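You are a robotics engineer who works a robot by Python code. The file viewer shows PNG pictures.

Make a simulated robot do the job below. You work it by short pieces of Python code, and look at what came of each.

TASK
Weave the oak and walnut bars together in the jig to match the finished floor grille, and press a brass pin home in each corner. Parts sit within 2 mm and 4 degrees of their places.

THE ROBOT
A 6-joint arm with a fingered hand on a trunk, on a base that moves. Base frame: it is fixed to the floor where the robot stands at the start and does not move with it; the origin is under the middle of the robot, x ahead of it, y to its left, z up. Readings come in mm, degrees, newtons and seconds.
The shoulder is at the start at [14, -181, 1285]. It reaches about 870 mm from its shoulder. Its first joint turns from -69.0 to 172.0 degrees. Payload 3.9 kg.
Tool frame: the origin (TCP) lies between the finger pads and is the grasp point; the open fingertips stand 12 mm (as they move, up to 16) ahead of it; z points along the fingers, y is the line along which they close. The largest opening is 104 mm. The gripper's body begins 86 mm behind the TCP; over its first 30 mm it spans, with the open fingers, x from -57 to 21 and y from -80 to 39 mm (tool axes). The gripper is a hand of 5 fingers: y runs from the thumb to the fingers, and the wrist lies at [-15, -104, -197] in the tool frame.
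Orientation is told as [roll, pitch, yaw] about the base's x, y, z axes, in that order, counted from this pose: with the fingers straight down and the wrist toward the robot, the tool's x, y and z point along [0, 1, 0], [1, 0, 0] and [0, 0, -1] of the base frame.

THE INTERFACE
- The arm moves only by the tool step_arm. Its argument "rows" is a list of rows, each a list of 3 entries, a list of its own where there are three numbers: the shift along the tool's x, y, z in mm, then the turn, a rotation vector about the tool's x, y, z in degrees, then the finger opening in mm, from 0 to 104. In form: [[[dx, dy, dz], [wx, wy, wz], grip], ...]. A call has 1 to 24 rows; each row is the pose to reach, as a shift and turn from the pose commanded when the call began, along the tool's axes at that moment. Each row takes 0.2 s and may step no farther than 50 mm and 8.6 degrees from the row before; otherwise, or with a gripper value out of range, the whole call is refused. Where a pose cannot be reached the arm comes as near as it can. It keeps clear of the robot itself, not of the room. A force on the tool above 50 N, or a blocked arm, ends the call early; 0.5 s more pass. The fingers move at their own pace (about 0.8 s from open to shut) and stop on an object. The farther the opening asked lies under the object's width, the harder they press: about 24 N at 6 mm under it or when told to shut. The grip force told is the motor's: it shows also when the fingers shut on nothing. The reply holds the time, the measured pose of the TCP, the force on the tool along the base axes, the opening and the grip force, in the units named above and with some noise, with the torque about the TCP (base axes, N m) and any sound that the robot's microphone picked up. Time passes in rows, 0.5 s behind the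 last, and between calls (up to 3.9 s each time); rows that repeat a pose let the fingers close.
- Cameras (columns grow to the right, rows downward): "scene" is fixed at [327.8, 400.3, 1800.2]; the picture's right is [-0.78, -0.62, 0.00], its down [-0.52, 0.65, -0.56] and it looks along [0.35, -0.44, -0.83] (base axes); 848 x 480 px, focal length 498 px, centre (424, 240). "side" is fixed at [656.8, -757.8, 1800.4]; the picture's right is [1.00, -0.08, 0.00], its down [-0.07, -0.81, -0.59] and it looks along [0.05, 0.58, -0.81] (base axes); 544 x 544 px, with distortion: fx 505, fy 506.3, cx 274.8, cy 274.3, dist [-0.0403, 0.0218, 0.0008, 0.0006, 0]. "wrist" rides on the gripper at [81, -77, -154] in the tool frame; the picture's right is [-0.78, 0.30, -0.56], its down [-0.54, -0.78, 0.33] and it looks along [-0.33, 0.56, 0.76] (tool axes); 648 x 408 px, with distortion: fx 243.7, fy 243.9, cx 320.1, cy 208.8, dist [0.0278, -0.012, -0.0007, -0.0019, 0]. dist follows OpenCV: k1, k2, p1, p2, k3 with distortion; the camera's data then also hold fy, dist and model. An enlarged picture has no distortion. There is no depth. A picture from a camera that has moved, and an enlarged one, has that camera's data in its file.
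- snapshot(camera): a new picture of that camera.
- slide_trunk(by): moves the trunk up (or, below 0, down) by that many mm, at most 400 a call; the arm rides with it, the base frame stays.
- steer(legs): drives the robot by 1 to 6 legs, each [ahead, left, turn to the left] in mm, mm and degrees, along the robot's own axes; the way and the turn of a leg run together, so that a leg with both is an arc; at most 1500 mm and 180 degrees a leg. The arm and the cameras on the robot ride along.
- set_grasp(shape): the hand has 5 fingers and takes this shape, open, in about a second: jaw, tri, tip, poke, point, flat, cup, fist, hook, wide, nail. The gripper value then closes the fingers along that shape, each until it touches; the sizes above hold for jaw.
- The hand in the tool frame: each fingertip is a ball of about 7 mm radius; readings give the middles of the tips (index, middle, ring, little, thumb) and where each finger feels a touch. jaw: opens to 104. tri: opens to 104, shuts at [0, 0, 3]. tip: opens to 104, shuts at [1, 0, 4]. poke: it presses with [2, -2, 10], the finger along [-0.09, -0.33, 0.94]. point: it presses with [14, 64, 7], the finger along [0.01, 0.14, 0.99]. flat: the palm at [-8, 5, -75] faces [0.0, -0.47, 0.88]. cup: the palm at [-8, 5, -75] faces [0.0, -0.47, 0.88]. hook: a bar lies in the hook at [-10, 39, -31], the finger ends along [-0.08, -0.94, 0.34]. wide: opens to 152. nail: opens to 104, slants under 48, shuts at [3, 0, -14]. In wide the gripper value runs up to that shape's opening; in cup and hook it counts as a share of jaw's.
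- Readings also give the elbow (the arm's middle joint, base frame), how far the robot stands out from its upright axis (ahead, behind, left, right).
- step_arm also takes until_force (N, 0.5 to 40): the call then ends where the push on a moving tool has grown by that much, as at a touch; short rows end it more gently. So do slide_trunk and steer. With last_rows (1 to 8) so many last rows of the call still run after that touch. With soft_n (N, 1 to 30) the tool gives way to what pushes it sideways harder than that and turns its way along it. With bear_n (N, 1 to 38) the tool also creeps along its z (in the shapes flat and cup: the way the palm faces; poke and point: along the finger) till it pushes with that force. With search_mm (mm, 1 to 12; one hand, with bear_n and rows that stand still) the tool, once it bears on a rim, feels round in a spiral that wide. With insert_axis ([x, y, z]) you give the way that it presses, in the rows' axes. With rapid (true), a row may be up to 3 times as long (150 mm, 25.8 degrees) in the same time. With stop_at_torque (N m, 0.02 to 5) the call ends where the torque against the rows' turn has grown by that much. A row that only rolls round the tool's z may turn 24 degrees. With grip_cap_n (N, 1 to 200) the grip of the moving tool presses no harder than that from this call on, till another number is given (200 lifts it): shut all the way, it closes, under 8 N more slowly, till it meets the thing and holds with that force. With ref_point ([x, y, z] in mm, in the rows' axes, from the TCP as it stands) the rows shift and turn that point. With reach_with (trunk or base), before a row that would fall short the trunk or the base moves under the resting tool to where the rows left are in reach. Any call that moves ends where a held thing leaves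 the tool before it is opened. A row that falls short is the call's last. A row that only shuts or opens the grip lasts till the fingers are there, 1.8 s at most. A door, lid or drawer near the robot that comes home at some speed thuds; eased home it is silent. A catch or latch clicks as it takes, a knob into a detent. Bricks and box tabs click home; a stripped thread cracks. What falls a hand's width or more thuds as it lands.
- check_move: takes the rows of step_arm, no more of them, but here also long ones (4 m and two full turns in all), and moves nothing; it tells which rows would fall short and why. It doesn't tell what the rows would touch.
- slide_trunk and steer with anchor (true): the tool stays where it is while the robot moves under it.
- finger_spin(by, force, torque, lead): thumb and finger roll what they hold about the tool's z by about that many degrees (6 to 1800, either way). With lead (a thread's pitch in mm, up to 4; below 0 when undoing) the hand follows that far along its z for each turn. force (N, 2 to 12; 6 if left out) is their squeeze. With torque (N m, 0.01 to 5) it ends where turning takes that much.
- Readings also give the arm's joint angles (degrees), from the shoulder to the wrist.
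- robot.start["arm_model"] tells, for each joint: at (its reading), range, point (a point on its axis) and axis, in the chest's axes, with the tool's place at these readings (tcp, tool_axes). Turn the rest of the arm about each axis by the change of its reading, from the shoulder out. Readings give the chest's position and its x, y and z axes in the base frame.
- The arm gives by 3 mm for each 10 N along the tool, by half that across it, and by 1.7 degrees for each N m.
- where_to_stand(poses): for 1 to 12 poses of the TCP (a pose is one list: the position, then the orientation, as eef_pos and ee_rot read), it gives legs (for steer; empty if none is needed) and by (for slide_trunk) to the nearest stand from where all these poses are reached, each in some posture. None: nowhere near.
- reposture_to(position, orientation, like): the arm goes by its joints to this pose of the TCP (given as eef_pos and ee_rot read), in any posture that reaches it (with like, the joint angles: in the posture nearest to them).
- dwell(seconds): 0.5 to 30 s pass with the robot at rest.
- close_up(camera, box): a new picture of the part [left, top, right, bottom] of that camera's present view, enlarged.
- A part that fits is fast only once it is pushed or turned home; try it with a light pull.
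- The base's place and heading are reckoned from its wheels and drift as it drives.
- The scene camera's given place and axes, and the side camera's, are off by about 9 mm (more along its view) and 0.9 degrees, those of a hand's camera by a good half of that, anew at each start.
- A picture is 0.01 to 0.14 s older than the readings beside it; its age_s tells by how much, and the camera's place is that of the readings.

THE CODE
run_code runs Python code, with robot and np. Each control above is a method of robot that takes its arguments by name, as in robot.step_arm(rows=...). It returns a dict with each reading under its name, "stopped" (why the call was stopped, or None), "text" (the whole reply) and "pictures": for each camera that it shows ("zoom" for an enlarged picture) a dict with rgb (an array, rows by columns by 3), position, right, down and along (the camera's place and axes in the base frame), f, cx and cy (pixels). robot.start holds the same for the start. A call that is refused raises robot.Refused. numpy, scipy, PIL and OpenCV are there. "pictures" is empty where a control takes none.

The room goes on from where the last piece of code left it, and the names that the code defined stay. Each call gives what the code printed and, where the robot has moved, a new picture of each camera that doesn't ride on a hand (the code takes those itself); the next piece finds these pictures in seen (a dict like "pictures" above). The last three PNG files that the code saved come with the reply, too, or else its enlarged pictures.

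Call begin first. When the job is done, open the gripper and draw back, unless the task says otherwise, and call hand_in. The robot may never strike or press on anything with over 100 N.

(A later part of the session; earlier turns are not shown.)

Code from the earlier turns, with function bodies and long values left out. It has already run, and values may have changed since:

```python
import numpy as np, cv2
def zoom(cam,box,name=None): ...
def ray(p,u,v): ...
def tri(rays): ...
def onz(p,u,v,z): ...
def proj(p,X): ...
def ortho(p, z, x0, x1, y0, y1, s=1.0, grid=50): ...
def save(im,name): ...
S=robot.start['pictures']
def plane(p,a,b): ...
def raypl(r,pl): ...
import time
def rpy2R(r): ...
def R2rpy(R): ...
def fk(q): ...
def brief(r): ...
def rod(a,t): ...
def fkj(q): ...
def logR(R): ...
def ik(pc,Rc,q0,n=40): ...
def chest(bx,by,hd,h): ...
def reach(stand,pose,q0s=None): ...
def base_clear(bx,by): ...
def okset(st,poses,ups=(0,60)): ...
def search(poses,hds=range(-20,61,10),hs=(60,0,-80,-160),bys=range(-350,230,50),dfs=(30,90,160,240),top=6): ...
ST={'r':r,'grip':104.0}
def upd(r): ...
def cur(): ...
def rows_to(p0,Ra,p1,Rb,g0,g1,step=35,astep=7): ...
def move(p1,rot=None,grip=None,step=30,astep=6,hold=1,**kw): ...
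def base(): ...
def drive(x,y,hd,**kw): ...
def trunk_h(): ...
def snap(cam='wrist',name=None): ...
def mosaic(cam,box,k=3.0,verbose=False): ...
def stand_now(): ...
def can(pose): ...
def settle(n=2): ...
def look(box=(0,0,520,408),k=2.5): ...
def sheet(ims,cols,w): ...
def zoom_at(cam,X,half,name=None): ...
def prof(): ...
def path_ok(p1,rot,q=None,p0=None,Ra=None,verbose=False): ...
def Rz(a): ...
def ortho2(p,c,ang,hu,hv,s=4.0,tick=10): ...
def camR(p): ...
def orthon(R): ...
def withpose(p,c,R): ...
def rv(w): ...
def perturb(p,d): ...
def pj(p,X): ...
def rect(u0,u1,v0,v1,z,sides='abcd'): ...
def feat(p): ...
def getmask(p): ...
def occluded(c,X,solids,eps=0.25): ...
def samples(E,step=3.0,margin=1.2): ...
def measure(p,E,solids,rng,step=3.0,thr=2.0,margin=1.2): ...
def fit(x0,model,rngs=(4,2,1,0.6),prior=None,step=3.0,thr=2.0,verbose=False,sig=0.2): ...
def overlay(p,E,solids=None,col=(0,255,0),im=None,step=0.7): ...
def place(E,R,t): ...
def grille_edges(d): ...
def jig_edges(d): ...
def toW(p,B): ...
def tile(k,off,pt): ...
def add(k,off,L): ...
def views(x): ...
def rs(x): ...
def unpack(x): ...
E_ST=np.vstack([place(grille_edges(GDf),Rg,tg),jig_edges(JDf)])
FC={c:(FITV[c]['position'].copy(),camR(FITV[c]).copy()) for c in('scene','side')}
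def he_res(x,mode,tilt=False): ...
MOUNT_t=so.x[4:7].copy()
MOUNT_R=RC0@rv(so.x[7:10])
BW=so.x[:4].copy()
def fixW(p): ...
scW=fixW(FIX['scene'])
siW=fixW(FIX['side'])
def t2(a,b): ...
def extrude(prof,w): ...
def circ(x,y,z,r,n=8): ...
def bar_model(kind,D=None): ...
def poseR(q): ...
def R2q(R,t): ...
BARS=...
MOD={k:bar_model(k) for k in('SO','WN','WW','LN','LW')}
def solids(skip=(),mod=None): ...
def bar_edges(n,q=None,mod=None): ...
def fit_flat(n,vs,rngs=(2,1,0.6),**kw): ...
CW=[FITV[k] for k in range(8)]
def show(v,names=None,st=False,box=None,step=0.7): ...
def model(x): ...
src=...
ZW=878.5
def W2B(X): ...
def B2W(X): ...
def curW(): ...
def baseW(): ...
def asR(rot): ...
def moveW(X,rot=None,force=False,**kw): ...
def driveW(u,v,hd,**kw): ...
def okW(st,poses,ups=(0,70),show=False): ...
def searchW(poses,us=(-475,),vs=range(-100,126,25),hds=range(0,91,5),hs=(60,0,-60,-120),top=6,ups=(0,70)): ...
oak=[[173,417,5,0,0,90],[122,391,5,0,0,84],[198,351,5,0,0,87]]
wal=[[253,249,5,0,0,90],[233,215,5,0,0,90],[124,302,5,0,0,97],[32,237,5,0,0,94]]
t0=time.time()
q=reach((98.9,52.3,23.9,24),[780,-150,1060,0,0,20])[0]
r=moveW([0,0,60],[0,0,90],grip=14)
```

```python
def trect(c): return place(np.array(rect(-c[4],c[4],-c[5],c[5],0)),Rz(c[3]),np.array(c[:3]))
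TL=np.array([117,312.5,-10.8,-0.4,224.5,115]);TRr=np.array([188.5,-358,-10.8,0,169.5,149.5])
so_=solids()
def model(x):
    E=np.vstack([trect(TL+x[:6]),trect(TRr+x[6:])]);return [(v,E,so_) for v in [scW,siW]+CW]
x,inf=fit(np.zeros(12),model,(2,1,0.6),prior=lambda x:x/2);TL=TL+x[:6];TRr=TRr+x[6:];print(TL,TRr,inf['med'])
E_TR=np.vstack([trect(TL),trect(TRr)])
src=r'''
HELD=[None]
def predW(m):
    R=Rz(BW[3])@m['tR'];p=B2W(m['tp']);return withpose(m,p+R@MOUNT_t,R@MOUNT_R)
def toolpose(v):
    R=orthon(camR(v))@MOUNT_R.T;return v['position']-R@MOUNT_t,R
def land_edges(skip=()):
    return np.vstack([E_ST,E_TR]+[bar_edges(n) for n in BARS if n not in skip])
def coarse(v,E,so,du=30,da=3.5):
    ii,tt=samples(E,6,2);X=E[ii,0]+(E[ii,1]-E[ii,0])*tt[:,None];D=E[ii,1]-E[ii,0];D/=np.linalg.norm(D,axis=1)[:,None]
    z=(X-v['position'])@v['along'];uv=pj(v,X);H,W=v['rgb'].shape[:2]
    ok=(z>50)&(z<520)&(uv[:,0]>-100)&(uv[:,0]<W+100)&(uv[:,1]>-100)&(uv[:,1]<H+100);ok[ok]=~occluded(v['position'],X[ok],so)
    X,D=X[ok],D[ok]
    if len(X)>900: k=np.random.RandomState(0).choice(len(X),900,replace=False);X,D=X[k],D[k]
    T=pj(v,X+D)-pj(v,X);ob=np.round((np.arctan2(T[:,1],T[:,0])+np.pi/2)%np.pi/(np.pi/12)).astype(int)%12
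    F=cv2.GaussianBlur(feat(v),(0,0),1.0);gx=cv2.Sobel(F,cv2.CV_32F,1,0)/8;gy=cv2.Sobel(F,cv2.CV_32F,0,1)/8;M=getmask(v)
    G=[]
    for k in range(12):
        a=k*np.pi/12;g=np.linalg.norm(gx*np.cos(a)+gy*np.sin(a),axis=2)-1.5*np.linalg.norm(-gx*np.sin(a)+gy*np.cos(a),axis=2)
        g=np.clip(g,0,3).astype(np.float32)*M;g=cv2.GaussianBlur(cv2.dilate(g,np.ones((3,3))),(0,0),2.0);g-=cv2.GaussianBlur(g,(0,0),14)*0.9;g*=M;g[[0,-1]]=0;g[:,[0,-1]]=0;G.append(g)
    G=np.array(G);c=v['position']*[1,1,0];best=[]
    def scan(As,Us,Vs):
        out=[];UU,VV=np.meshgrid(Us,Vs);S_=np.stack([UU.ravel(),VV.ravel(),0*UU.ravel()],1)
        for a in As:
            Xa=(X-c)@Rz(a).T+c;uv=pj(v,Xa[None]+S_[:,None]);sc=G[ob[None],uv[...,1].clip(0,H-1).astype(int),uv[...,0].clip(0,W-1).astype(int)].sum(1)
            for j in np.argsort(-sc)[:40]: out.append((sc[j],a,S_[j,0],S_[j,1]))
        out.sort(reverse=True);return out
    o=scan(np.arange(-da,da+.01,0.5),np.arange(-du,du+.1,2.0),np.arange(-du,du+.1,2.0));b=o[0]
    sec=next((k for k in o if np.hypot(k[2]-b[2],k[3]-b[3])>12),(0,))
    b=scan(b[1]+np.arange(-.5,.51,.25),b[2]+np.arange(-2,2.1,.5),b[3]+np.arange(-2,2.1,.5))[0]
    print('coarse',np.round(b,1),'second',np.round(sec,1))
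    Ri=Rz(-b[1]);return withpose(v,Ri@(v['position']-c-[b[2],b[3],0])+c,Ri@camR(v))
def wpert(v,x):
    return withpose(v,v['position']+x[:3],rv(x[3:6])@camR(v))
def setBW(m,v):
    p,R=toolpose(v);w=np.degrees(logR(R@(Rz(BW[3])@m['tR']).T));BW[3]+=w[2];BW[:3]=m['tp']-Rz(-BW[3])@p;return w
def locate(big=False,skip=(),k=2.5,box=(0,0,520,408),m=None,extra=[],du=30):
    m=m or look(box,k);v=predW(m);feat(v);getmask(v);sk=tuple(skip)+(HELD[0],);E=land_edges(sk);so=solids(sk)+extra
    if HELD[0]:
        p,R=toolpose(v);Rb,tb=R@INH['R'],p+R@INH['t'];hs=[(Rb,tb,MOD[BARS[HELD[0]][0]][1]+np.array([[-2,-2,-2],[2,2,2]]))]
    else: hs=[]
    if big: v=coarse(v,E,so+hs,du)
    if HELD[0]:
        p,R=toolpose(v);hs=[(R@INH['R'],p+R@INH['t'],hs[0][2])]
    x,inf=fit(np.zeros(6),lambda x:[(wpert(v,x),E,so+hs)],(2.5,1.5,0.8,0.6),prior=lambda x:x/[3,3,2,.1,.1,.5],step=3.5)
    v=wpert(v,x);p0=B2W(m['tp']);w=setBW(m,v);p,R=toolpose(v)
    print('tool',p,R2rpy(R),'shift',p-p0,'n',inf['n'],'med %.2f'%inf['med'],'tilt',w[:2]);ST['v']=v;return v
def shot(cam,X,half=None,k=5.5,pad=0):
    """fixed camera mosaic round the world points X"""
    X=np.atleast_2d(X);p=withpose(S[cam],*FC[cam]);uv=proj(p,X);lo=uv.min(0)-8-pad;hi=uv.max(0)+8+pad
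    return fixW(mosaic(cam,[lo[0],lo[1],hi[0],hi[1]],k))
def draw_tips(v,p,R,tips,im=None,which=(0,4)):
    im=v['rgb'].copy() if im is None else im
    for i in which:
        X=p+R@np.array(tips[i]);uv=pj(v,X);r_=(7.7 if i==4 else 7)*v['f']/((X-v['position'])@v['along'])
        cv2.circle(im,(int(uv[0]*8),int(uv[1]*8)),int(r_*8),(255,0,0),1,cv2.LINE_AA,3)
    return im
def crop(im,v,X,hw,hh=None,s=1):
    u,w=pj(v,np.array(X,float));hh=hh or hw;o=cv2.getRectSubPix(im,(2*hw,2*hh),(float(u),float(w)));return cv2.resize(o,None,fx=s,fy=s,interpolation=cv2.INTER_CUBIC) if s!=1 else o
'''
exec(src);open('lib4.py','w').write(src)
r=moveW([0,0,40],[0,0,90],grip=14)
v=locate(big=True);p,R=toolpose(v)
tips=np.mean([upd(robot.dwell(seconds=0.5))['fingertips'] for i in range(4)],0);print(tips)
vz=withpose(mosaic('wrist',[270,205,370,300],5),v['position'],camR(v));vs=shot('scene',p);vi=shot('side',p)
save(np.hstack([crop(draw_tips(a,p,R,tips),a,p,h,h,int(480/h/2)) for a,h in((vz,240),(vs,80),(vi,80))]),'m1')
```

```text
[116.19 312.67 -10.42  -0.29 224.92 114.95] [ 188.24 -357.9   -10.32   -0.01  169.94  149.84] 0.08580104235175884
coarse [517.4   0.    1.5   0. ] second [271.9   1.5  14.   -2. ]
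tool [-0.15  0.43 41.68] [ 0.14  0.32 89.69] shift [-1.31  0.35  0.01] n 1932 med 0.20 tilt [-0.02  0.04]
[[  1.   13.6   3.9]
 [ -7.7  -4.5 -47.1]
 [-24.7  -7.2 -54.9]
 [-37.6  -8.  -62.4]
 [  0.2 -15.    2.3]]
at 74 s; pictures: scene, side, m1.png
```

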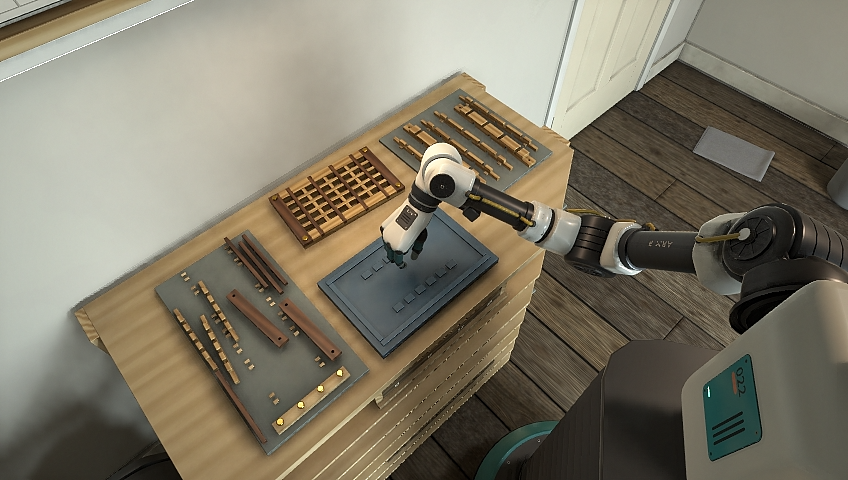

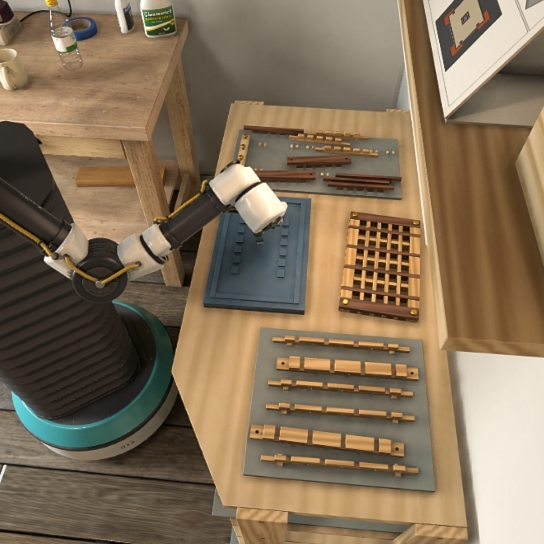

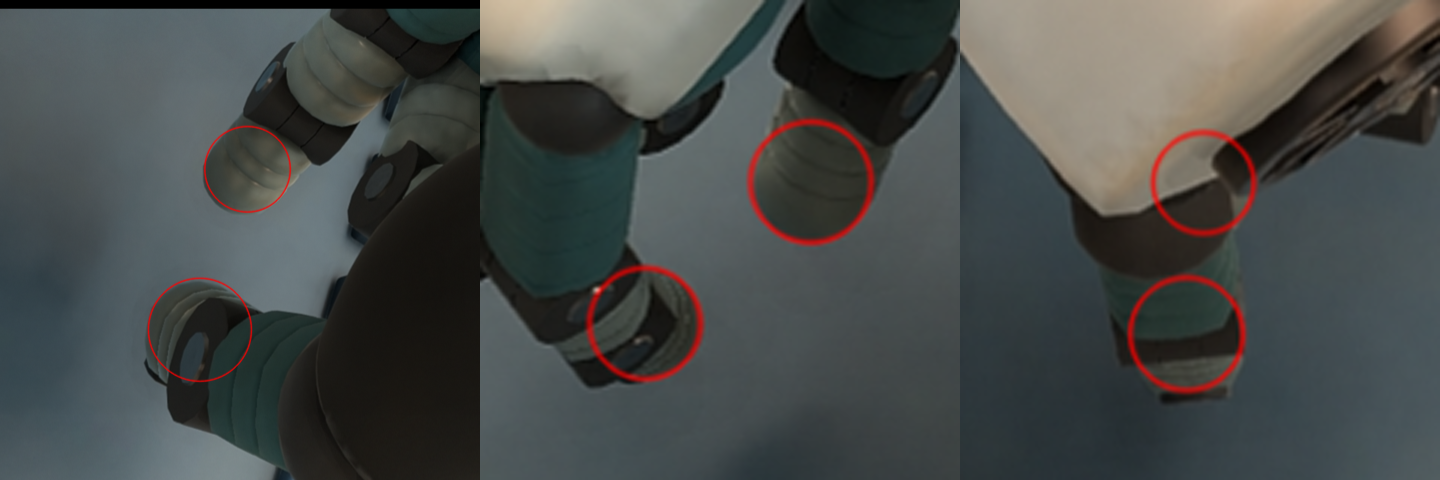

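```python
r=moveW([0,0,120],[0,0,75])
r=driveW(-482,100,66);print(r['text'])
v=locate(big=True);print(baseW())
save(show(v,st=True),'m1')
```

```text
base [239.9, 158.4, 53.6] None
time_s: 78.2
eef_pos: [797.2, 375.4, 999.3]
ee_rot: [0.0, -0.2, 93.4]
force: [-0.2, 0.6, 0.5]
moment: [0.0, 0.0, 0.01]
grip_width: 14.0
finger_force: 0.0
shape: tip
fingertips: [[1.0, 13.6, 3.9], [-7.7, -4.5, -47.1], [-24.7, -7.2, -54.9], [-37.6, -8.0, -62.4], [0.2, -15.0, 2.3]]
joint angles: [24.6, 31.4, 0.0, 102.3, 53.8, -91.7, -26.4]
elbow: [611.9, 69.2, 1063.7]
trunk travel left (down, up): [-410.0, 47.0]
robot x, y, heading: [239.9, 158.4, 53.6]
stands out: [566.0, 326.0, 284.0, 444.0]
chest position: [226.7, 132.4, 1307.9]
chest axes: [[0.5967, 0.8024, -0.0075], [-0.8024, 0.5968, 0.0033], [0.0071, 0.0041, 1.0]]
coarse [454.7  -1.8   3.  -12. ] second [275.3  -1.  -22.  -12. ]
tool [ 15.27 434.37 120.06] [ -0.03  -0.19 106.46] shift [-6.36 13.83 -0.72] n 709 med 0.25 tilt [-0.01 -0.03]
[-478.6    96.79   66.56]
at 79 s; pictures: scene, side, m1.png
```

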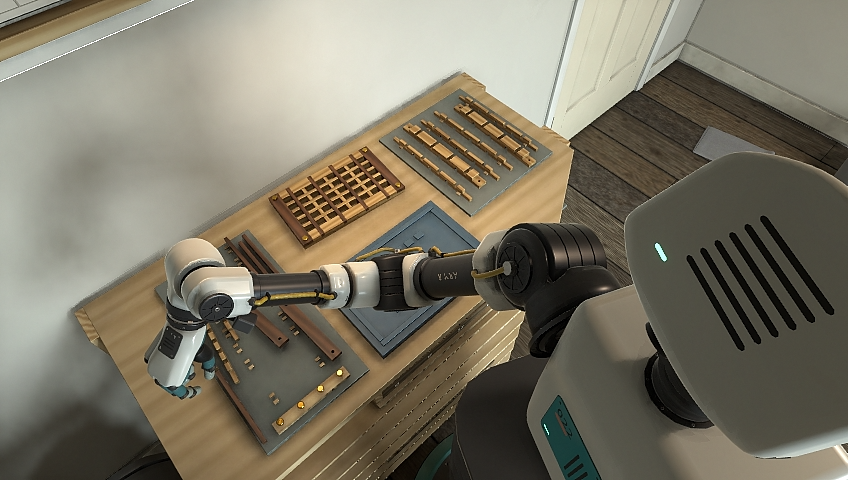

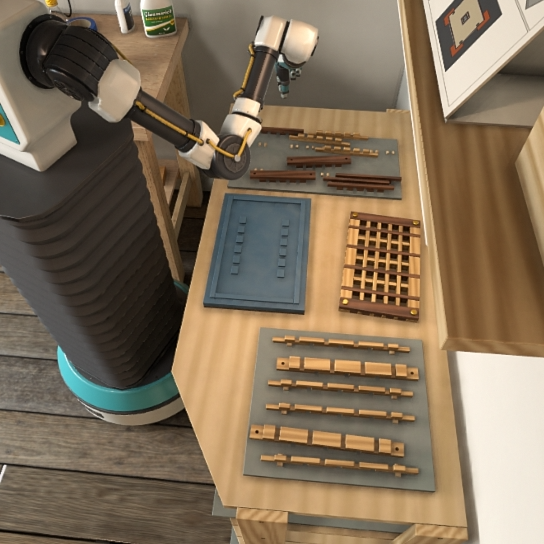

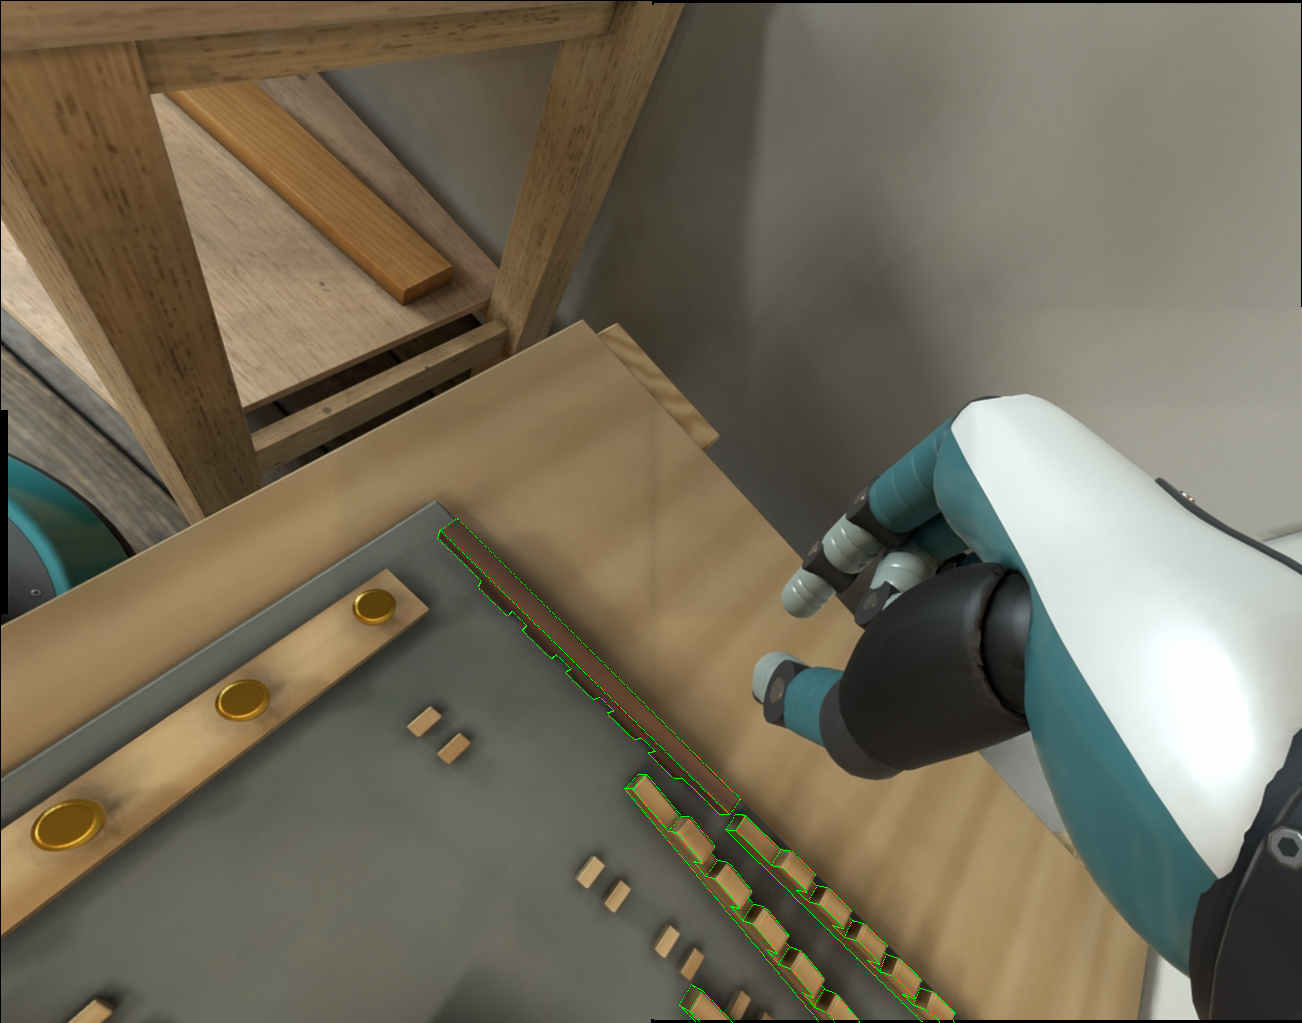

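```python
def gotoW(X,rot=None,tol=0.25,atol=0.2,n=4,verbose=False,**kw):
    R=asR(rot)
    if R is None: R=curW()[1]
    for i in range(n):
        r=moveW(X,R,**kw);p,Ra=curW();e=np.array(X)-p;a=np.degrees(logR(R@Ra.T))
        if verbose: print('  err',e,a)
        if r['stopped'] or (np.abs(e).max()<tol and np.abs(a).max()<atol):break
    return r
q=BARS['O3'][1]
r=moveW([q[0],q[1],100],[0,0,90+q[3]],grip=18)
r=gotoW([q[0],q[1],35],[0,0,90+q[3]],verbose=True)
v=locate()
for n in('O1','O2','O3'): print(n,BARS[n][1],fit_flat(n,[v],sz=0.2)[0])
save(show(v,st=True),'m1')
```

```text
err [-0.88 -0.17  0.74] [ 0.01  0.2  -0.08]
  err [ 0.38 -1.63 -1.36] [-0.21 -0.19  0.12]
  err [0.15 0.68 1.44] [-0.21 -0.19  0.12]
  err [-0.7   0.38 -1.86] [0.2  0.09 0.02]
tool [197.71 350.57  36.63] [-0.17  0.23 86.62] shift [-1.12 -0.13 -0.04] n 927 med 0.16 tilt [-0.03 -0.07]
O1 [173.02 416.68 -10.76  -0.27   0.     0.  ] [172.73 416.74 -10.79  -0.13   0.     0.  ]
O2 [122.57 391.3  -10.84  -6.01   0.     0.  ] [122.76 391.19 -10.85  -5.87   0.     0.  ]
O3 [198.13 351.08 -10.87  -3.01   0.     0.  ] [198.08 351.15 -10.88  -2.99   0.     0.  ]
at 84 s; pictures: scene, side, m1.png
```

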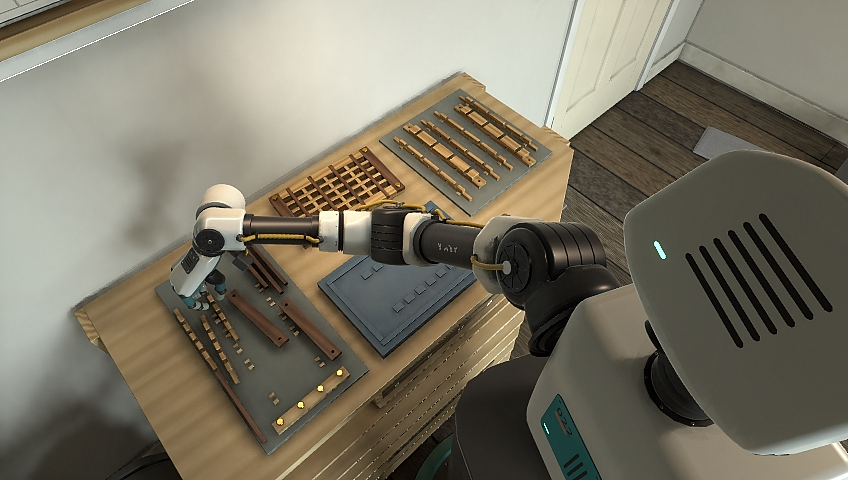

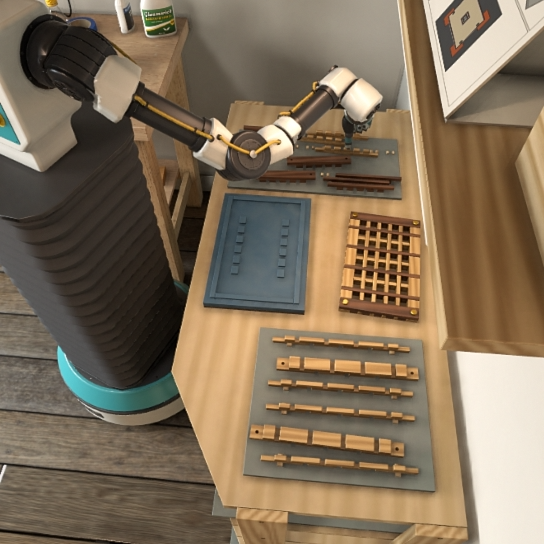

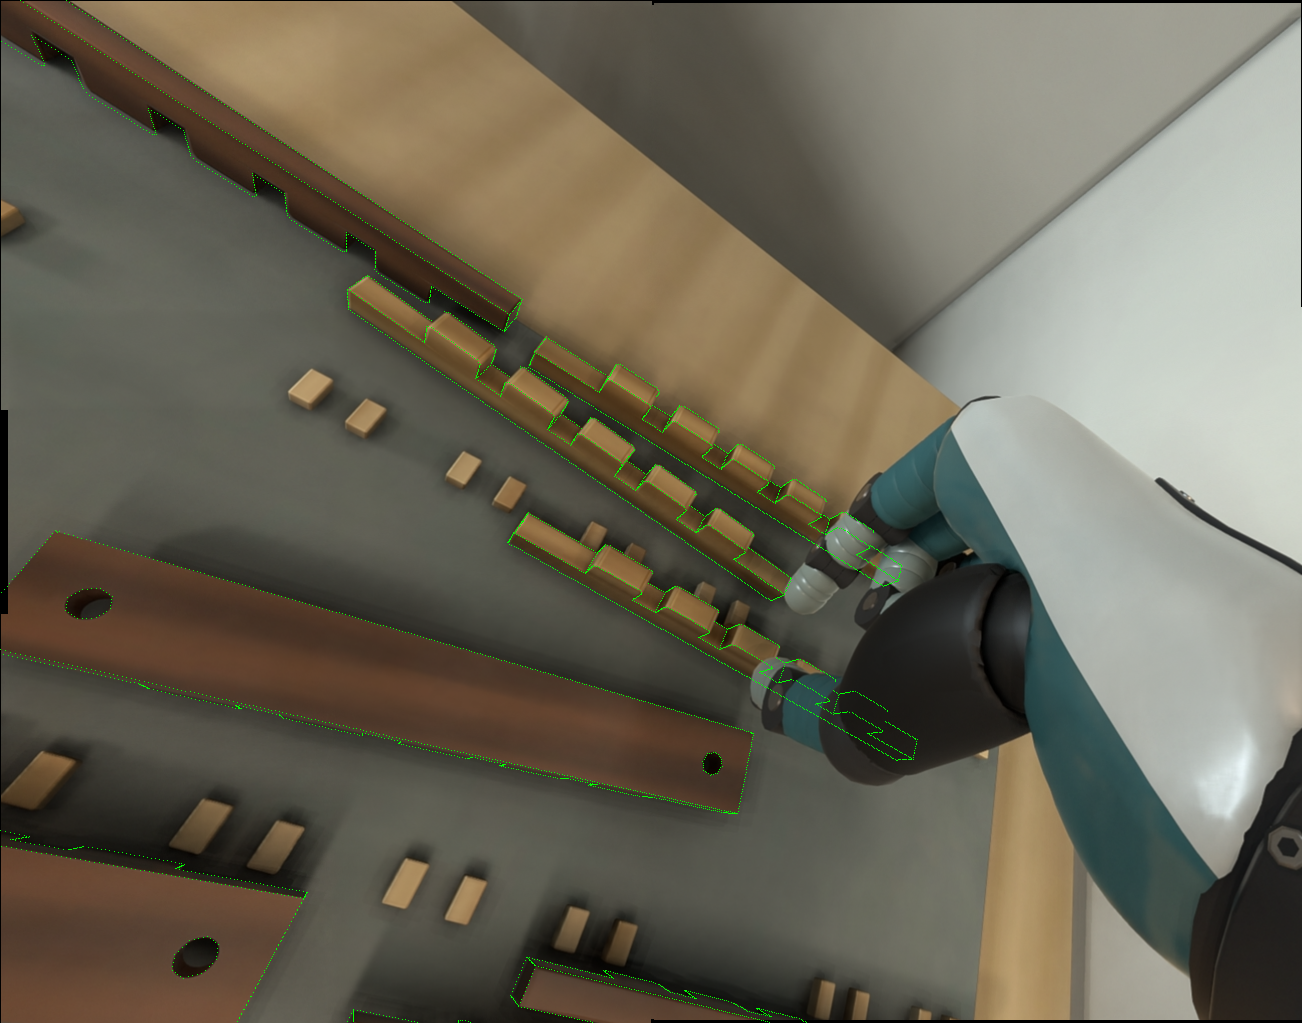

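```python
def rel(dW,wW=(0,0,0),n=1,hold=1,grip=None,**kw):
    """relative move, given in the jig frame"""
    if grip is not None: ST['grip']=float(grip)
    R=curW()[1];d=R.T@np.array(dW,float);w=R.T@np.array(wW,float)
    rows=[[list(map(float,d*(i+1)/n)),list(map(float,w*(i+1)/n)),ST['grip']] for i in range(n)];rows+=[rows[-1]]*hold
    return upd(robot.step_arm(rows=rows,**kw))
def camW(): return B2W(snap()['position'])
def test(seq):
    for d in seq:
        p0,Ra=curW();c0=camW();q0=np.array(ST['r']['joint angles']);r=rel(d);p1,Rb=curW()
        print(d,'eef',p1-p0,'cam',camW()-c0,'rot',np.degrees(logR(Rb@Ra.T)),np.array(r['joint angles'])-q0)
test([(0,0,0),(0,0,0),(0,.5,0),(0,.5,0),(0,.5,0),(0,.5,0),(0,-.5,0),(0,-.5,0),(0,-.5,0),(0,-.5,0),(0,0,2),(0,0,2),(0,0,2),(0,0,-2),(0,0,-2),(0,0,-2),(.2,0,0),(.2,0,0),(.2,0,0),(-.2,0,0),(-.2,0,0)])
```

```text
(0, 0, 0) eef [-0.14  0.17  0.  ] cam [-0.02  0.1   0.  ] rot [0. 0. 0.] [0. 0. 0. 0. 0. 0. 0.]
(0, 0, 0) eef [ 0.02 -0.1  -0.1 ] cam [0. 0. 0.] rot [0. 0. 0.] [0. 0. 0. 0. 0. 0. 0.]
(0, 0.5, 0) eef [0.  0.  0.1] cam [ 0.02 -0.1   0.  ] rot [0. 0. 0.] [0. 0. 0. 0. 0. 0. 0.]
(0, 0.5, 0) eef [-1.15 -0.36  0.2 ] cam [-1.84 -0.01 -1.3 ] rot [0. 0. 0.] [-0.3  0.   0.   0.5  0.   0.   0.4]
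(0, 0.5, 0) eef [ 0.07  1.04 -0.5 ] cam [1.61 1.49 2.1 ] rot [-0.1   0.01  0.  ] [ 0.4 -0.2  0.  -0.5 -0.2 -0.1 -0.3]
(0, 0.5, 0) eef [-0.02  0.1   0.1 ] cam [-0.12  0.08  0.1 ] rot [ 0.1  -0.01 -0.  ] [0. 0. 0. 0. 0. 0. 0.]
(0, -0.5, 0) eef [-0.12  0.08  0.  ] cam [-0.02  0.1  -0.1 ] rot [0. 0. 0.] [0. 0. 0. 0. 0. 0. 0.]
(0, -0.5, 0) eef [ 0.63  0.86 -0.4 ] cam [-0.04 -0.73 -1.3 ] rot [0. 0. 0.] [-0.1  0.2  0.   0.1  0.2  0.   0. ]
(0, -0.5, 0) eef [ 0.02 -0.1  -0.1 ] cam [ 0.02 -0.1   0.  ] rot [0. 0. 0.] [-0.1  0.   0.   0.   0.   0.1  0. ]
(0, -0.5, 0) eef [ 0.12 -0.08  0.1 ] cam [0. 0. 0.] rot [0. 0. 0.] [0. 0. 0. 0. 0. 0. 0.]
(0, 0, 2) eef [ 0.89 -1.23  1.4 ] cam [0.98 0.22 2.7 ] rot [0. 0. 0.] [ 0.   0.2  0.   0.3  0.2 -0.2  0.2]
(0, 0, 2) eef [-0.99  0.29  1.7 ] cam [-1.64 -0.47  1.8 ] rot [0. 0. 0.] [ 0.   0.1  0.   0.2 -0.1 -0.1  0.2]
(0, 0, 2) eef [ 0.35 -0.64  3.3 ] cam [-1.12 -0.05  1.4 ] rot [0. 0. 0.] [-0.2  0.2  0.   0.6  0.2 -0.1  0.4]
(0, 0, -2) eef [-1.   0.8 -2.4] cam [ 1.99  1.17 -1.1 ] rot [-0.1   0.01  0.  ] [ 0.1 -0.1  0.  -0.3 -0.1  0.  -0.1]
(0, 0, -2) eef [-0.07  1.21 -1.9 ] cam [-0.46  0.2  -2.5 ] rot [ 0.1  -0.01 -0.  ] [ 0.1 -0.3  0.  -0.4 -0.2  0.2 -0.4]
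(0, 0, -2) eef [ 1.36 -1.03 -1.5 ] cam [ 1.04 -0.99 -1.9 ] rot [-0.1   0.01  0.  ] [ 0.2 -0.2  0.  -0.5 -0.1  0.1 -0.3]
(0.2, 0, 0) eef [-0.02  0.1   0.1 ] cam [-0.02  0.1   0.1 ] rot [ 0.1  -0.01 -0.  ] [0.  0.  0.  0.1 0.  0.  0. ]
(0.2, 0, 0) eef [-0.1  -0.02 -0.1 ] cam [0. 0. 0.] rot [0. 0. 0.] [-0.1  0.   0.   0.   0.   0.   0. ]
(0.2, 0, 0) eef [0. 0. 0.] cam [0. 0. 0.] rot [0. 0. 0.] [0. 0. 0. 0. 0. 0. 0.]
(-0.2, 0, 0) eef [0. 0. 0.] cam [0. 0. 0.] rot [0. 0. 0.] [0. 0. 0. 0. 0. 0. 0.]
(-0.2, 0, 0) eef [0.1  0.02 0.  ] cam [0. 0. 0.] rot [0. 0. 0.] [0. 0. 0. 0. 0. 0. 0.]
at 95 s; pictures: scene, side
```

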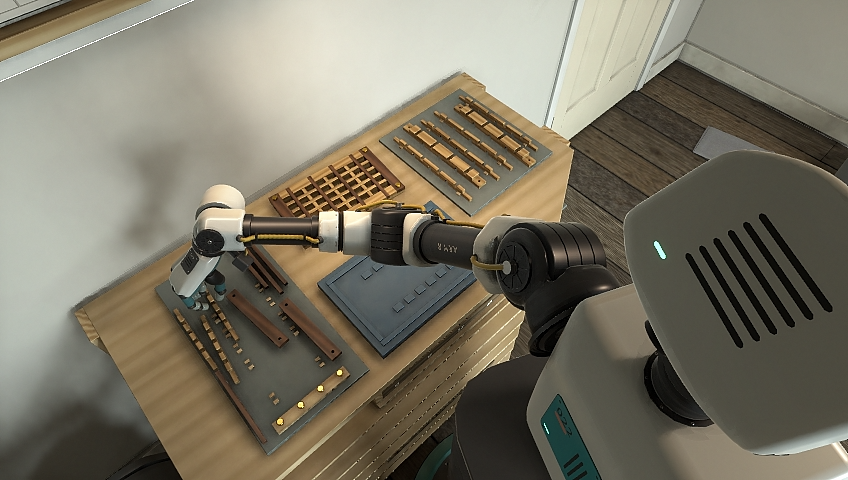

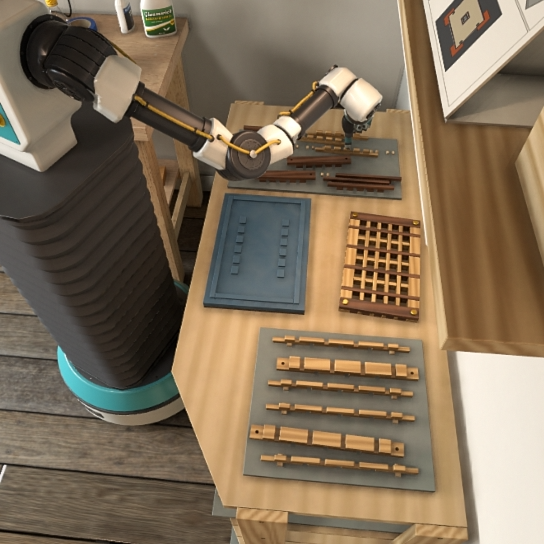

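```python
def vtest(seq):
    v=locate(box=(0,60,330,330),k=2);p0,Ra=toolpose(v)
    for d,w in seq:
        rel(d,w);v=locate(box=(0,60,330,330),k=2);p1,Rb=toolpose(v);print('   >>',d,w,p1-p0,np.degrees(logR(Rb@Ra.T)));p0,Ra=p1,Rb
z=(0,0,0)
vtest([((0,0,0),z),((0,.5,0),z),((0,.5,0),z),((0,-.5,0),z),((0,0,2),z),((0,0,-2),z),((.3,0,0),z),((.3,0,0),z),((-.6,0,0),z),(z,(0,0,.3)),((0,0,20),z),((0,0,-20),z)])
```

```text
tool [197.42 351.36  36.82] [-0.15  0.25 86.62] shift [-0.15 -0.31  0.19] n 716 med 0.21 tilt [-0.06 -0.05]
tool [197.41 351.35  36.82] [-0.15  0.26 86.62] shift [-0.01 -0.01 -0.  ] n 716 med 0.22 tilt [-0.06 -0.05]
   >> (0, 0, 0) (0, 0, 0) [-0.01 -0.01 -0.  ] [-0. -0. -0.]
tool [197.42 351.36  36.81] [-0.15  0.25 86.62] shift [-0.08 -0.02 -0.01] n 718 med 0.21 tilt [-0.06 -0.05]
   >> (0, 0.5, 0) (0, 0, 0) [ 0.02  0.01 -0.01] [0. 0. 0.]
tool [197.56 351.66  36.78] [-0.15  0.26 86.62] shift [-0.01  0.06 -0.03] n 730 med 0.21 tilt [-0.06 -0.05]
   >> (0, 0.5, 0) (0, 0, 0) [ 0.14  0.3  -0.03] [-0.01 -0.   -0.  ]
tool [197.47 351.71  36.75] [-0.15  0.26 86.62] shift [ 0.03 -0.03 -0.03] n 730 med 0.21 tilt [-0.06 -0.05]
   >> (0, -0.5, 0) (0, 0, 0) [-0.09  0.05 -0.03] [-0. -0. -0.]
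tool [196.92 351.28  38.66] [-0.15  0.26 86.62] shift [ 0.78 -0.44  0.92] n 743 med 0.22 tilt [-0.06 -0.05]
   >> (0, 0, 2) (0, 0, 0) [-0.56 -0.43  1.92] [-0.  0. -0.]
tool [197.08 351.59  36.73] [-0.15  0.26 86.62] shift [-0.78  0.81 -0.73] n 723 med 0.22 tilt [-0.06 -0.05]
   >> (0, 0, -2) (0, 0, 0) [ 0.16  0.31 -1.93] [0. 0. 0.]
tool [197.29 351.    36.54] [-0.15  0.25 86.62] shift [ 0.2  -1.41  0.51] n 723 med 0.21 tilt [-0.05 -0.05]
   >> (0.3, 0, 0) (0, 0, 0) [ 0.22 -0.59 -0.19] [ 0.01 -0.    0.  ]
tool [197.37 351.4   36.55] [-0.15  0.25 86.62] shift [-0.26  0.53  0.31] n 722 med 0.22 tilt [-0.05 -0.05]
   >> (0.3, 0, 0) (0, 0, 0) [0.08 0.4  0.01] [-0.  0.  0.]
tool [197.35 351.42  36.55] [-0.15  0.25 86.62] shift [-0.   -0.08  0.  ] n 725 med 0.21 tilt [-0.06 -0.05]
   >> (-0.6, 0, 0) (0, 0, 0) [-0.02  0.01  0.  ] [-0.  0.  0.]
tool [197.37 351.76  35.44] [-0.06  0.17 87.13] shift [ 0.74  0.81 -0.51] n 710 med 0.20 tilt [-0.07 -0.06]
   >> (0, 0, 0) (0, 0, 0.3) [ 0.02  0.34 -1.11] [0.09 0.08 0.51]
tool [196.94 352.23  56.29] [-0.07  0.28 87.15] shift [-0.14 -0.8  -0.05] n 807 med 0.25 tilt [-0.08 -0.06]
   >> (0, 0, 20) (0, 0, 0) [-0.43  0.47 20.85] [-0.11  0.    0.02]
tool [197.39 352.16  36.94] [-0.06  0.26 87.13] shift [ 1.18  1.23 -0.75] n 721 med 0.22 tilt [-0.06 -0.05]
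   >> (0, 0, -20) (0, 0, 0) [  0.45  -0.07 -19.35] [ 0.01  0.01 -0.02]
at 108 s; pictures: scene, side, 403_zoom.png, 404_zoom.png, 405_zoom.png
```

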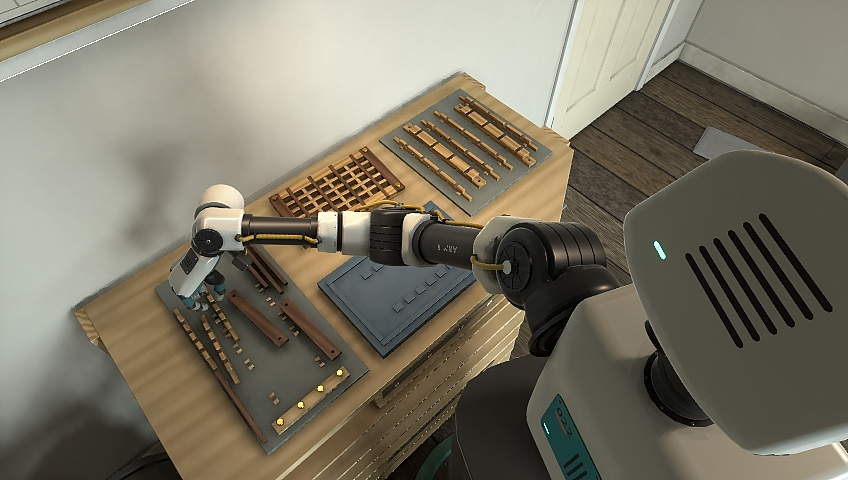

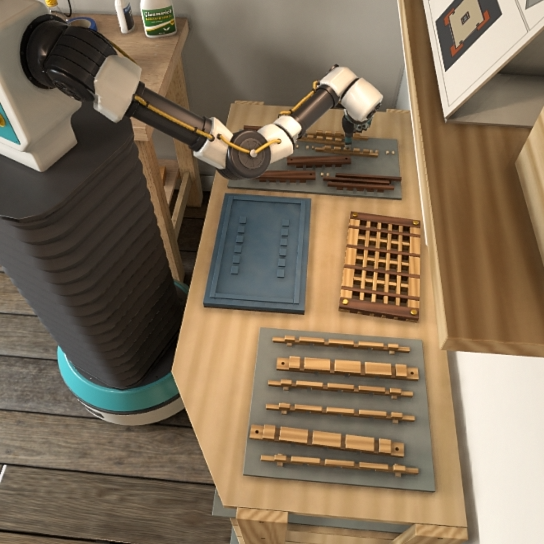

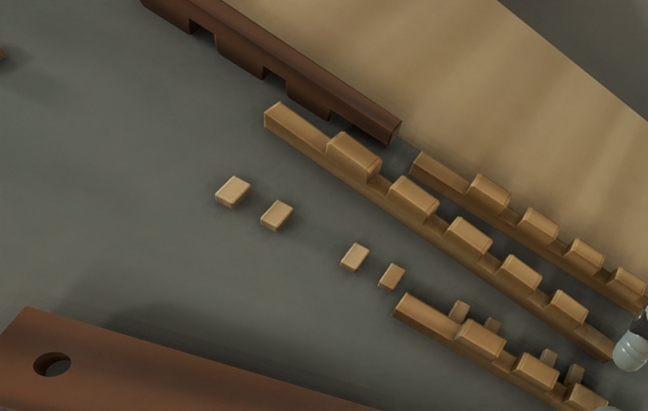

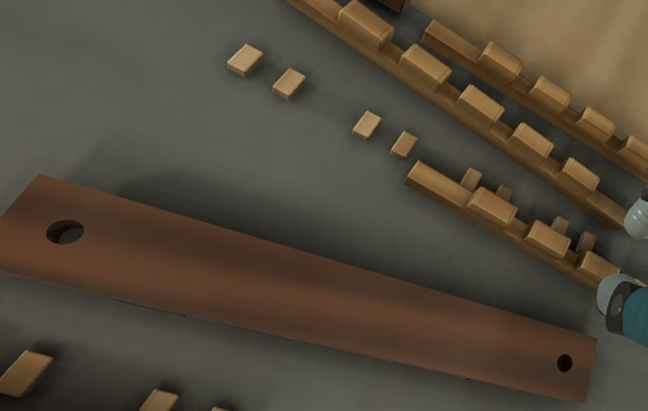

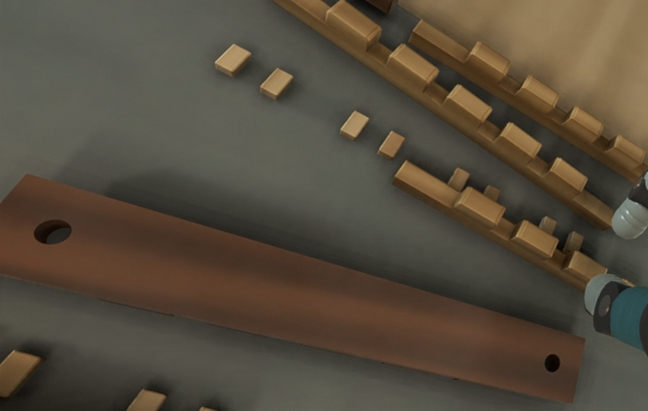

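```python
def hop(dW=(0,0,0),wW=(0,0,0),up=6,mind=0.35,ref=None,nd=2):
    r=ST['r'];C=Rz(BW[3])@np.array(r['chest axes']).T;_,_,_,J=fkj(r['joint angles']);J=np.vstack([C@J[:3],C@J[3:]/200])
    dq=np.linalg.solve(J,[0,0,up,0,0,0]);dq=np.sign(dq)*np.maximum(np.abs(dq),np.radians(mind));o=J@dq
    R=curW()[1];d=np.array(dW,float);w=np.array(wW,float)
    def row(t): return [list(map(float,R.T@(d+t*o[:3]))),list(map(float,R.T@(w+t*np.degrees(o[3:])))),ST['grip']]
    first=[list(map(float,R.T@(np.array([0,0,up*0.7])+0.3*d))),list(map(float,R.T@w*0.3)),ST['grip']]
    rows=[first,row(1),row(1)]+[row(1-(i+1)/nd) for i in range(nd)]+[row(0)]
    ST['o']=o;return upd(robot.step_arm(rows=rows))
def qloc(): 
    import io,contextlib
    with contextlib.redirect_stdout(io.StringIO()): v=locate(box=(0,60,330,330),k=2)
    return toolpose(v)
hop();print(ST['o']);p0,Ra=qloc()
for d,w in [(z,z),(z,z),((0,.5,0),z),((0,-.5,0),z),((.3,0,0),z),((-.3,0,0),z),(z,(0,0,-.3)),(z,(0,0,.2)),((0,-.8,0),z)]:
    hop(d,w);p1,Rb=qloc();print('>>',d,w,p1-p0,np.degrees(logR(Rb@Ra.T)));p0,Ra=p1,Rb
for i in range(3):
    rel((0,0,-4),n=2);p1,Rb=qloc();print('down',p1-p0,np.degrees(logR(Rb@Ra.T)));p0,Ra=p1,Rb
print(p1);save(np.zeros((8,8,3),np.uint8),'n')
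```

```text
[-1.37 -1.66  3.23 -0.    0.    0.  ]
>> (0, 0, 0) (0, 0, 0) [ 0.35 -0.15  1.01] [-0.    0.01  0.01]
>> (0, 0, 0) (0, 0, 0) [ 0.14 -0.23 -0.96] [ 0.01  0.   -0.01]
>> (0, 0.5, 0) (0, 0, 0) [-0.45  0.56 -0.1 ] [ 0.   -0.01 -0.  ]
>> (0, -0.5, 0) (0, 0, 0) [-0.03 -0.63  0.42] [-0.01  0.01  0.01]
>> (0.3, 0, 0) (0, 0, 0) [ 0.14 -0.09  0.32] [ 0.01 -0.01 -0.01]
>> (-0.3, 0, 0) (0, 0, 0) [ 0.19  0.13 -0.46] [ 0.  0. -0.]
>> (0, 0, 0) (0, 0, -0.3) [0.2  0.07 0.25] [-0.02  0.26 -0.39]
>> (0, 0, 0) (0, 0, 0.2) [-0.31 -0.06 -0.01] [0.01 0.01 0.01]
>> (0, -0.8, 0) (0, 0, 0) [-0.02 -1.06 -1.34] [0.01 0.   0.  ]
down [ 0.87 -0.3  -3.48] [0.01 0.01 0.  ]
down [-0.77  1.34 -3.61] [-0.01 -0.01 -0.02]
down [-0.14 -0.08 -3.67] [-0.01  0.01 -0.01]
[197.3  351.22  24.96]
at 130 s; pictures: scene, side, n.png
```

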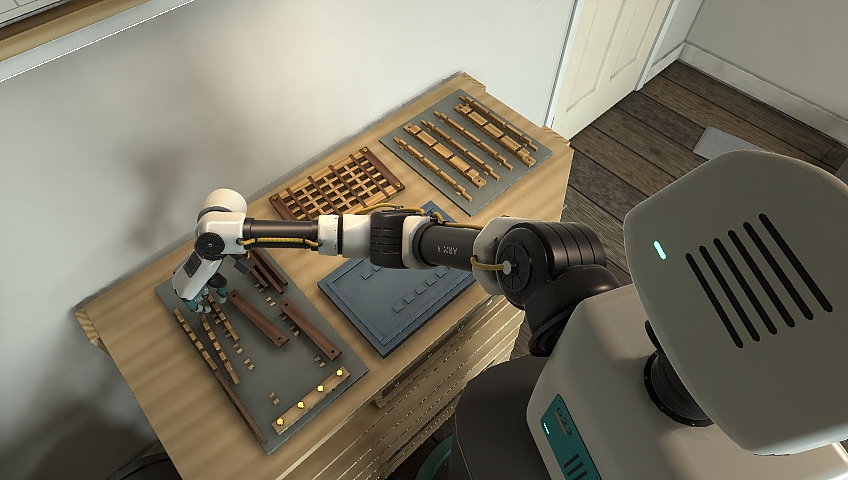

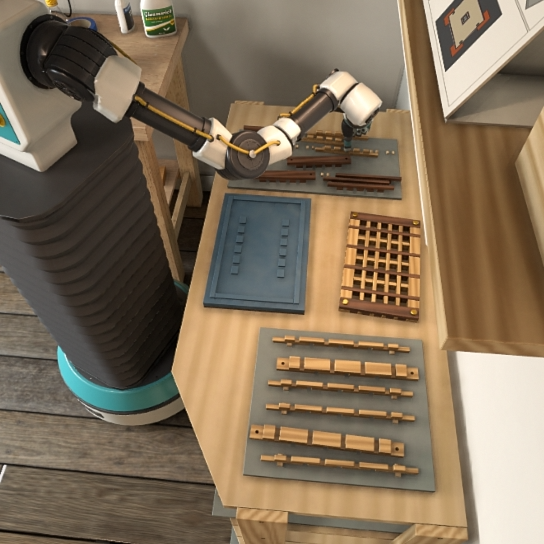

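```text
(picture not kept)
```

```python
rel((0,0,12),n=1)
def series(steps,**kw):
    p0,Ra=qloc();c=np.zeros(3);out=[]
    for d in steps:
        r=rel(d,**kw);c=c+d;p1,Rb=qloc();out.append(p1-p0-c);print(np.array(d),'cmd',c,'true',p1-p0,'err',p1-p0-c,r['trunk travel left (down, up)'])
    return np.array(out)
e=series([(0,.4,0)]*7+[(0,-.4,0)]*7);print(e.std(0))
e=series([(0,0,3),(0,0,-3)]*4,until_force=10);print(e.std(0))
save(np.zeros((8,8,3),np.uint8),'n')
```

```text
[0.  0.4 0. ] cmd [0.  0.4 0. ] true [-0.08  0.1  -0.04] err [-0.08 -0.3  -0.04] [-410.0, 47.0]
[0.  0.4 0. ] cmd [0.  0.8 0. ] true [-0.04  0.05 -0.04] err [-0.04 -0.75 -0.04] [-410.0, 47.0]
[0.  0.4 0. ] cmd [0.  1.2 0. ] true [-0.03  0.06 -0.01] err [-0.03 -1.14 -0.01] [-410.0, 47.0]
[0.  0.4 0. ] cmd [0.  1.6 0. ] true [ 0.26  0.65 -0.08] err [ 0.26 -0.95 -0.08] [-410.0, 47.0]
[0.  0.4 0. ] cmd [0. 2. 0.] true [ 0.38  1.03 -0.19] err [ 0.38 -0.97 -0.19] [-410.0, 47.0]
[0.  0.4 0. ] cmd [0.  2.4 0. ] true [ 0.56  1.82 -0.18] err [ 0.56 -0.58 -0.18] [-410.0, 47.0]
[0.  0.4 0. ] cmd [0.  2.8 0. ] true [ 0.58  1.71 -0.22] err [ 0.58 -1.09 -0.22] [-410.0, 47.0]
[ 0.  -0.4  0. ] cmd [0.  2.4 0. ] true [ 0.6   1.74 -0.21] err [ 0.6  -0.66 -0.21] [-410.0, 47.0]
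[ 0.  -0.4  0. ] cmd [0. 2. 0.] true [0.06 1.27 0.64] err [ 0.06 -0.73  0.64] [-410.0, 47.0]
[ 0.  -0.4  0. ] cmd [0.  1.6 0. ] true [0.08 1.34 0.75] err [ 0.08 -0.26  0.75] [-410.0, 47.0]
[ 0.  -0.4  0. ] cmd [0.  1.2 0. ] true [ 0.41  0.51 -0.46] err [ 0.41 -0.69 -0.46] [-410.0, 47.0]
[ 0.  -0.4  0. ] cmd [0.  0.8 0. ] true [ 0.49  0.5  -0.38] err [ 0.49 -0.3  -0.38] [-410.0, 47.0]
[ 0.  -0.4  0. ] cmd [0.  0.4 0. ] true [ 0.65 -0.54 -0.5 ] err [ 0.65 -0.94 -0.5 ] [-410.0, 47.0]
[ 0.  -0.4  0. ] cmd [0. 0. 0.] true [ 0.17 -0.67  0.32] err [ 0.17 -0.67  0.32] [-410.0, 47.0]
[0.25 0.28 0.36]
[0 0 3] cmd [0. 0. 3.] true [0.62 0.   2.47] err [ 0.62  0.   -0.53] [-410.0, 47.0]
[ 0  0 -3] cmd [0. 0. 0.] true [0.61 0.13 0.08] err [0.61 0.13 0.08] [-410.0, 47.0]
[0 0 3] cmd [0. 0. 3.] true [-0.45 -0.19  3.22] err [-0.45 -0.19  0.22] [-410.0, 47.0]
[ 0  0 -3] cmd [0. 0. 0.] true [-0.11  0.13  0.97] err [-0.11  0.13  0.97] [-410.0, 47.0]
[0 0 3] cmd [0. 0. 3.] true [ 0.66 -0.1   2.89] err [ 0.66 -0.1  -0.11] [-410.0, 47.0]
[ 0  0 -3] cmd [0. 0. 0.] true [ 0.4  -0.28 -0.52] err [ 0.4  -0.28 -0.52] [-410.0, 47.0]
[0 0 3] cmd [0. 0. 3.] true [-0.29 -0.19  3.03] err [-0.29 -0.19  0.03] [-410.0, 47.0]
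[ 0  0 -3] cmd [0. 0. 0.] true [ 0.04  0.07 -0.32] err [ 0.04  0.07 -0.32] [-410.0, 47.0]
[0.41 0.15 0.46]
at 156 s; pictures: scene, side, n.png
```

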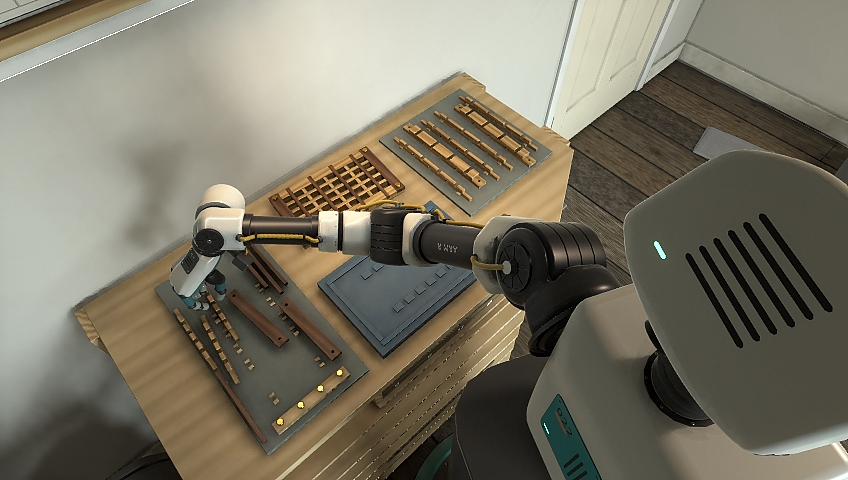

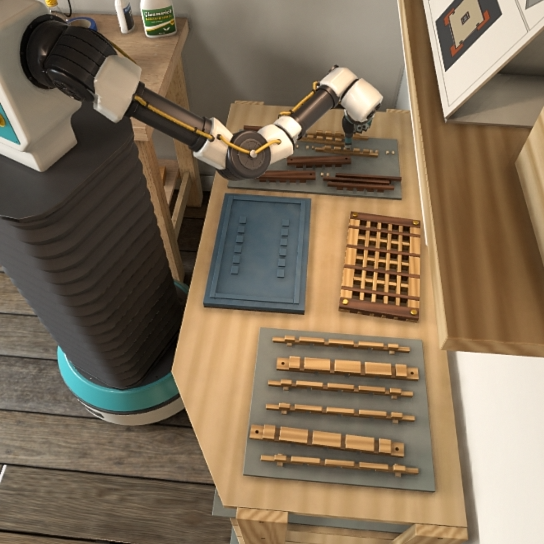

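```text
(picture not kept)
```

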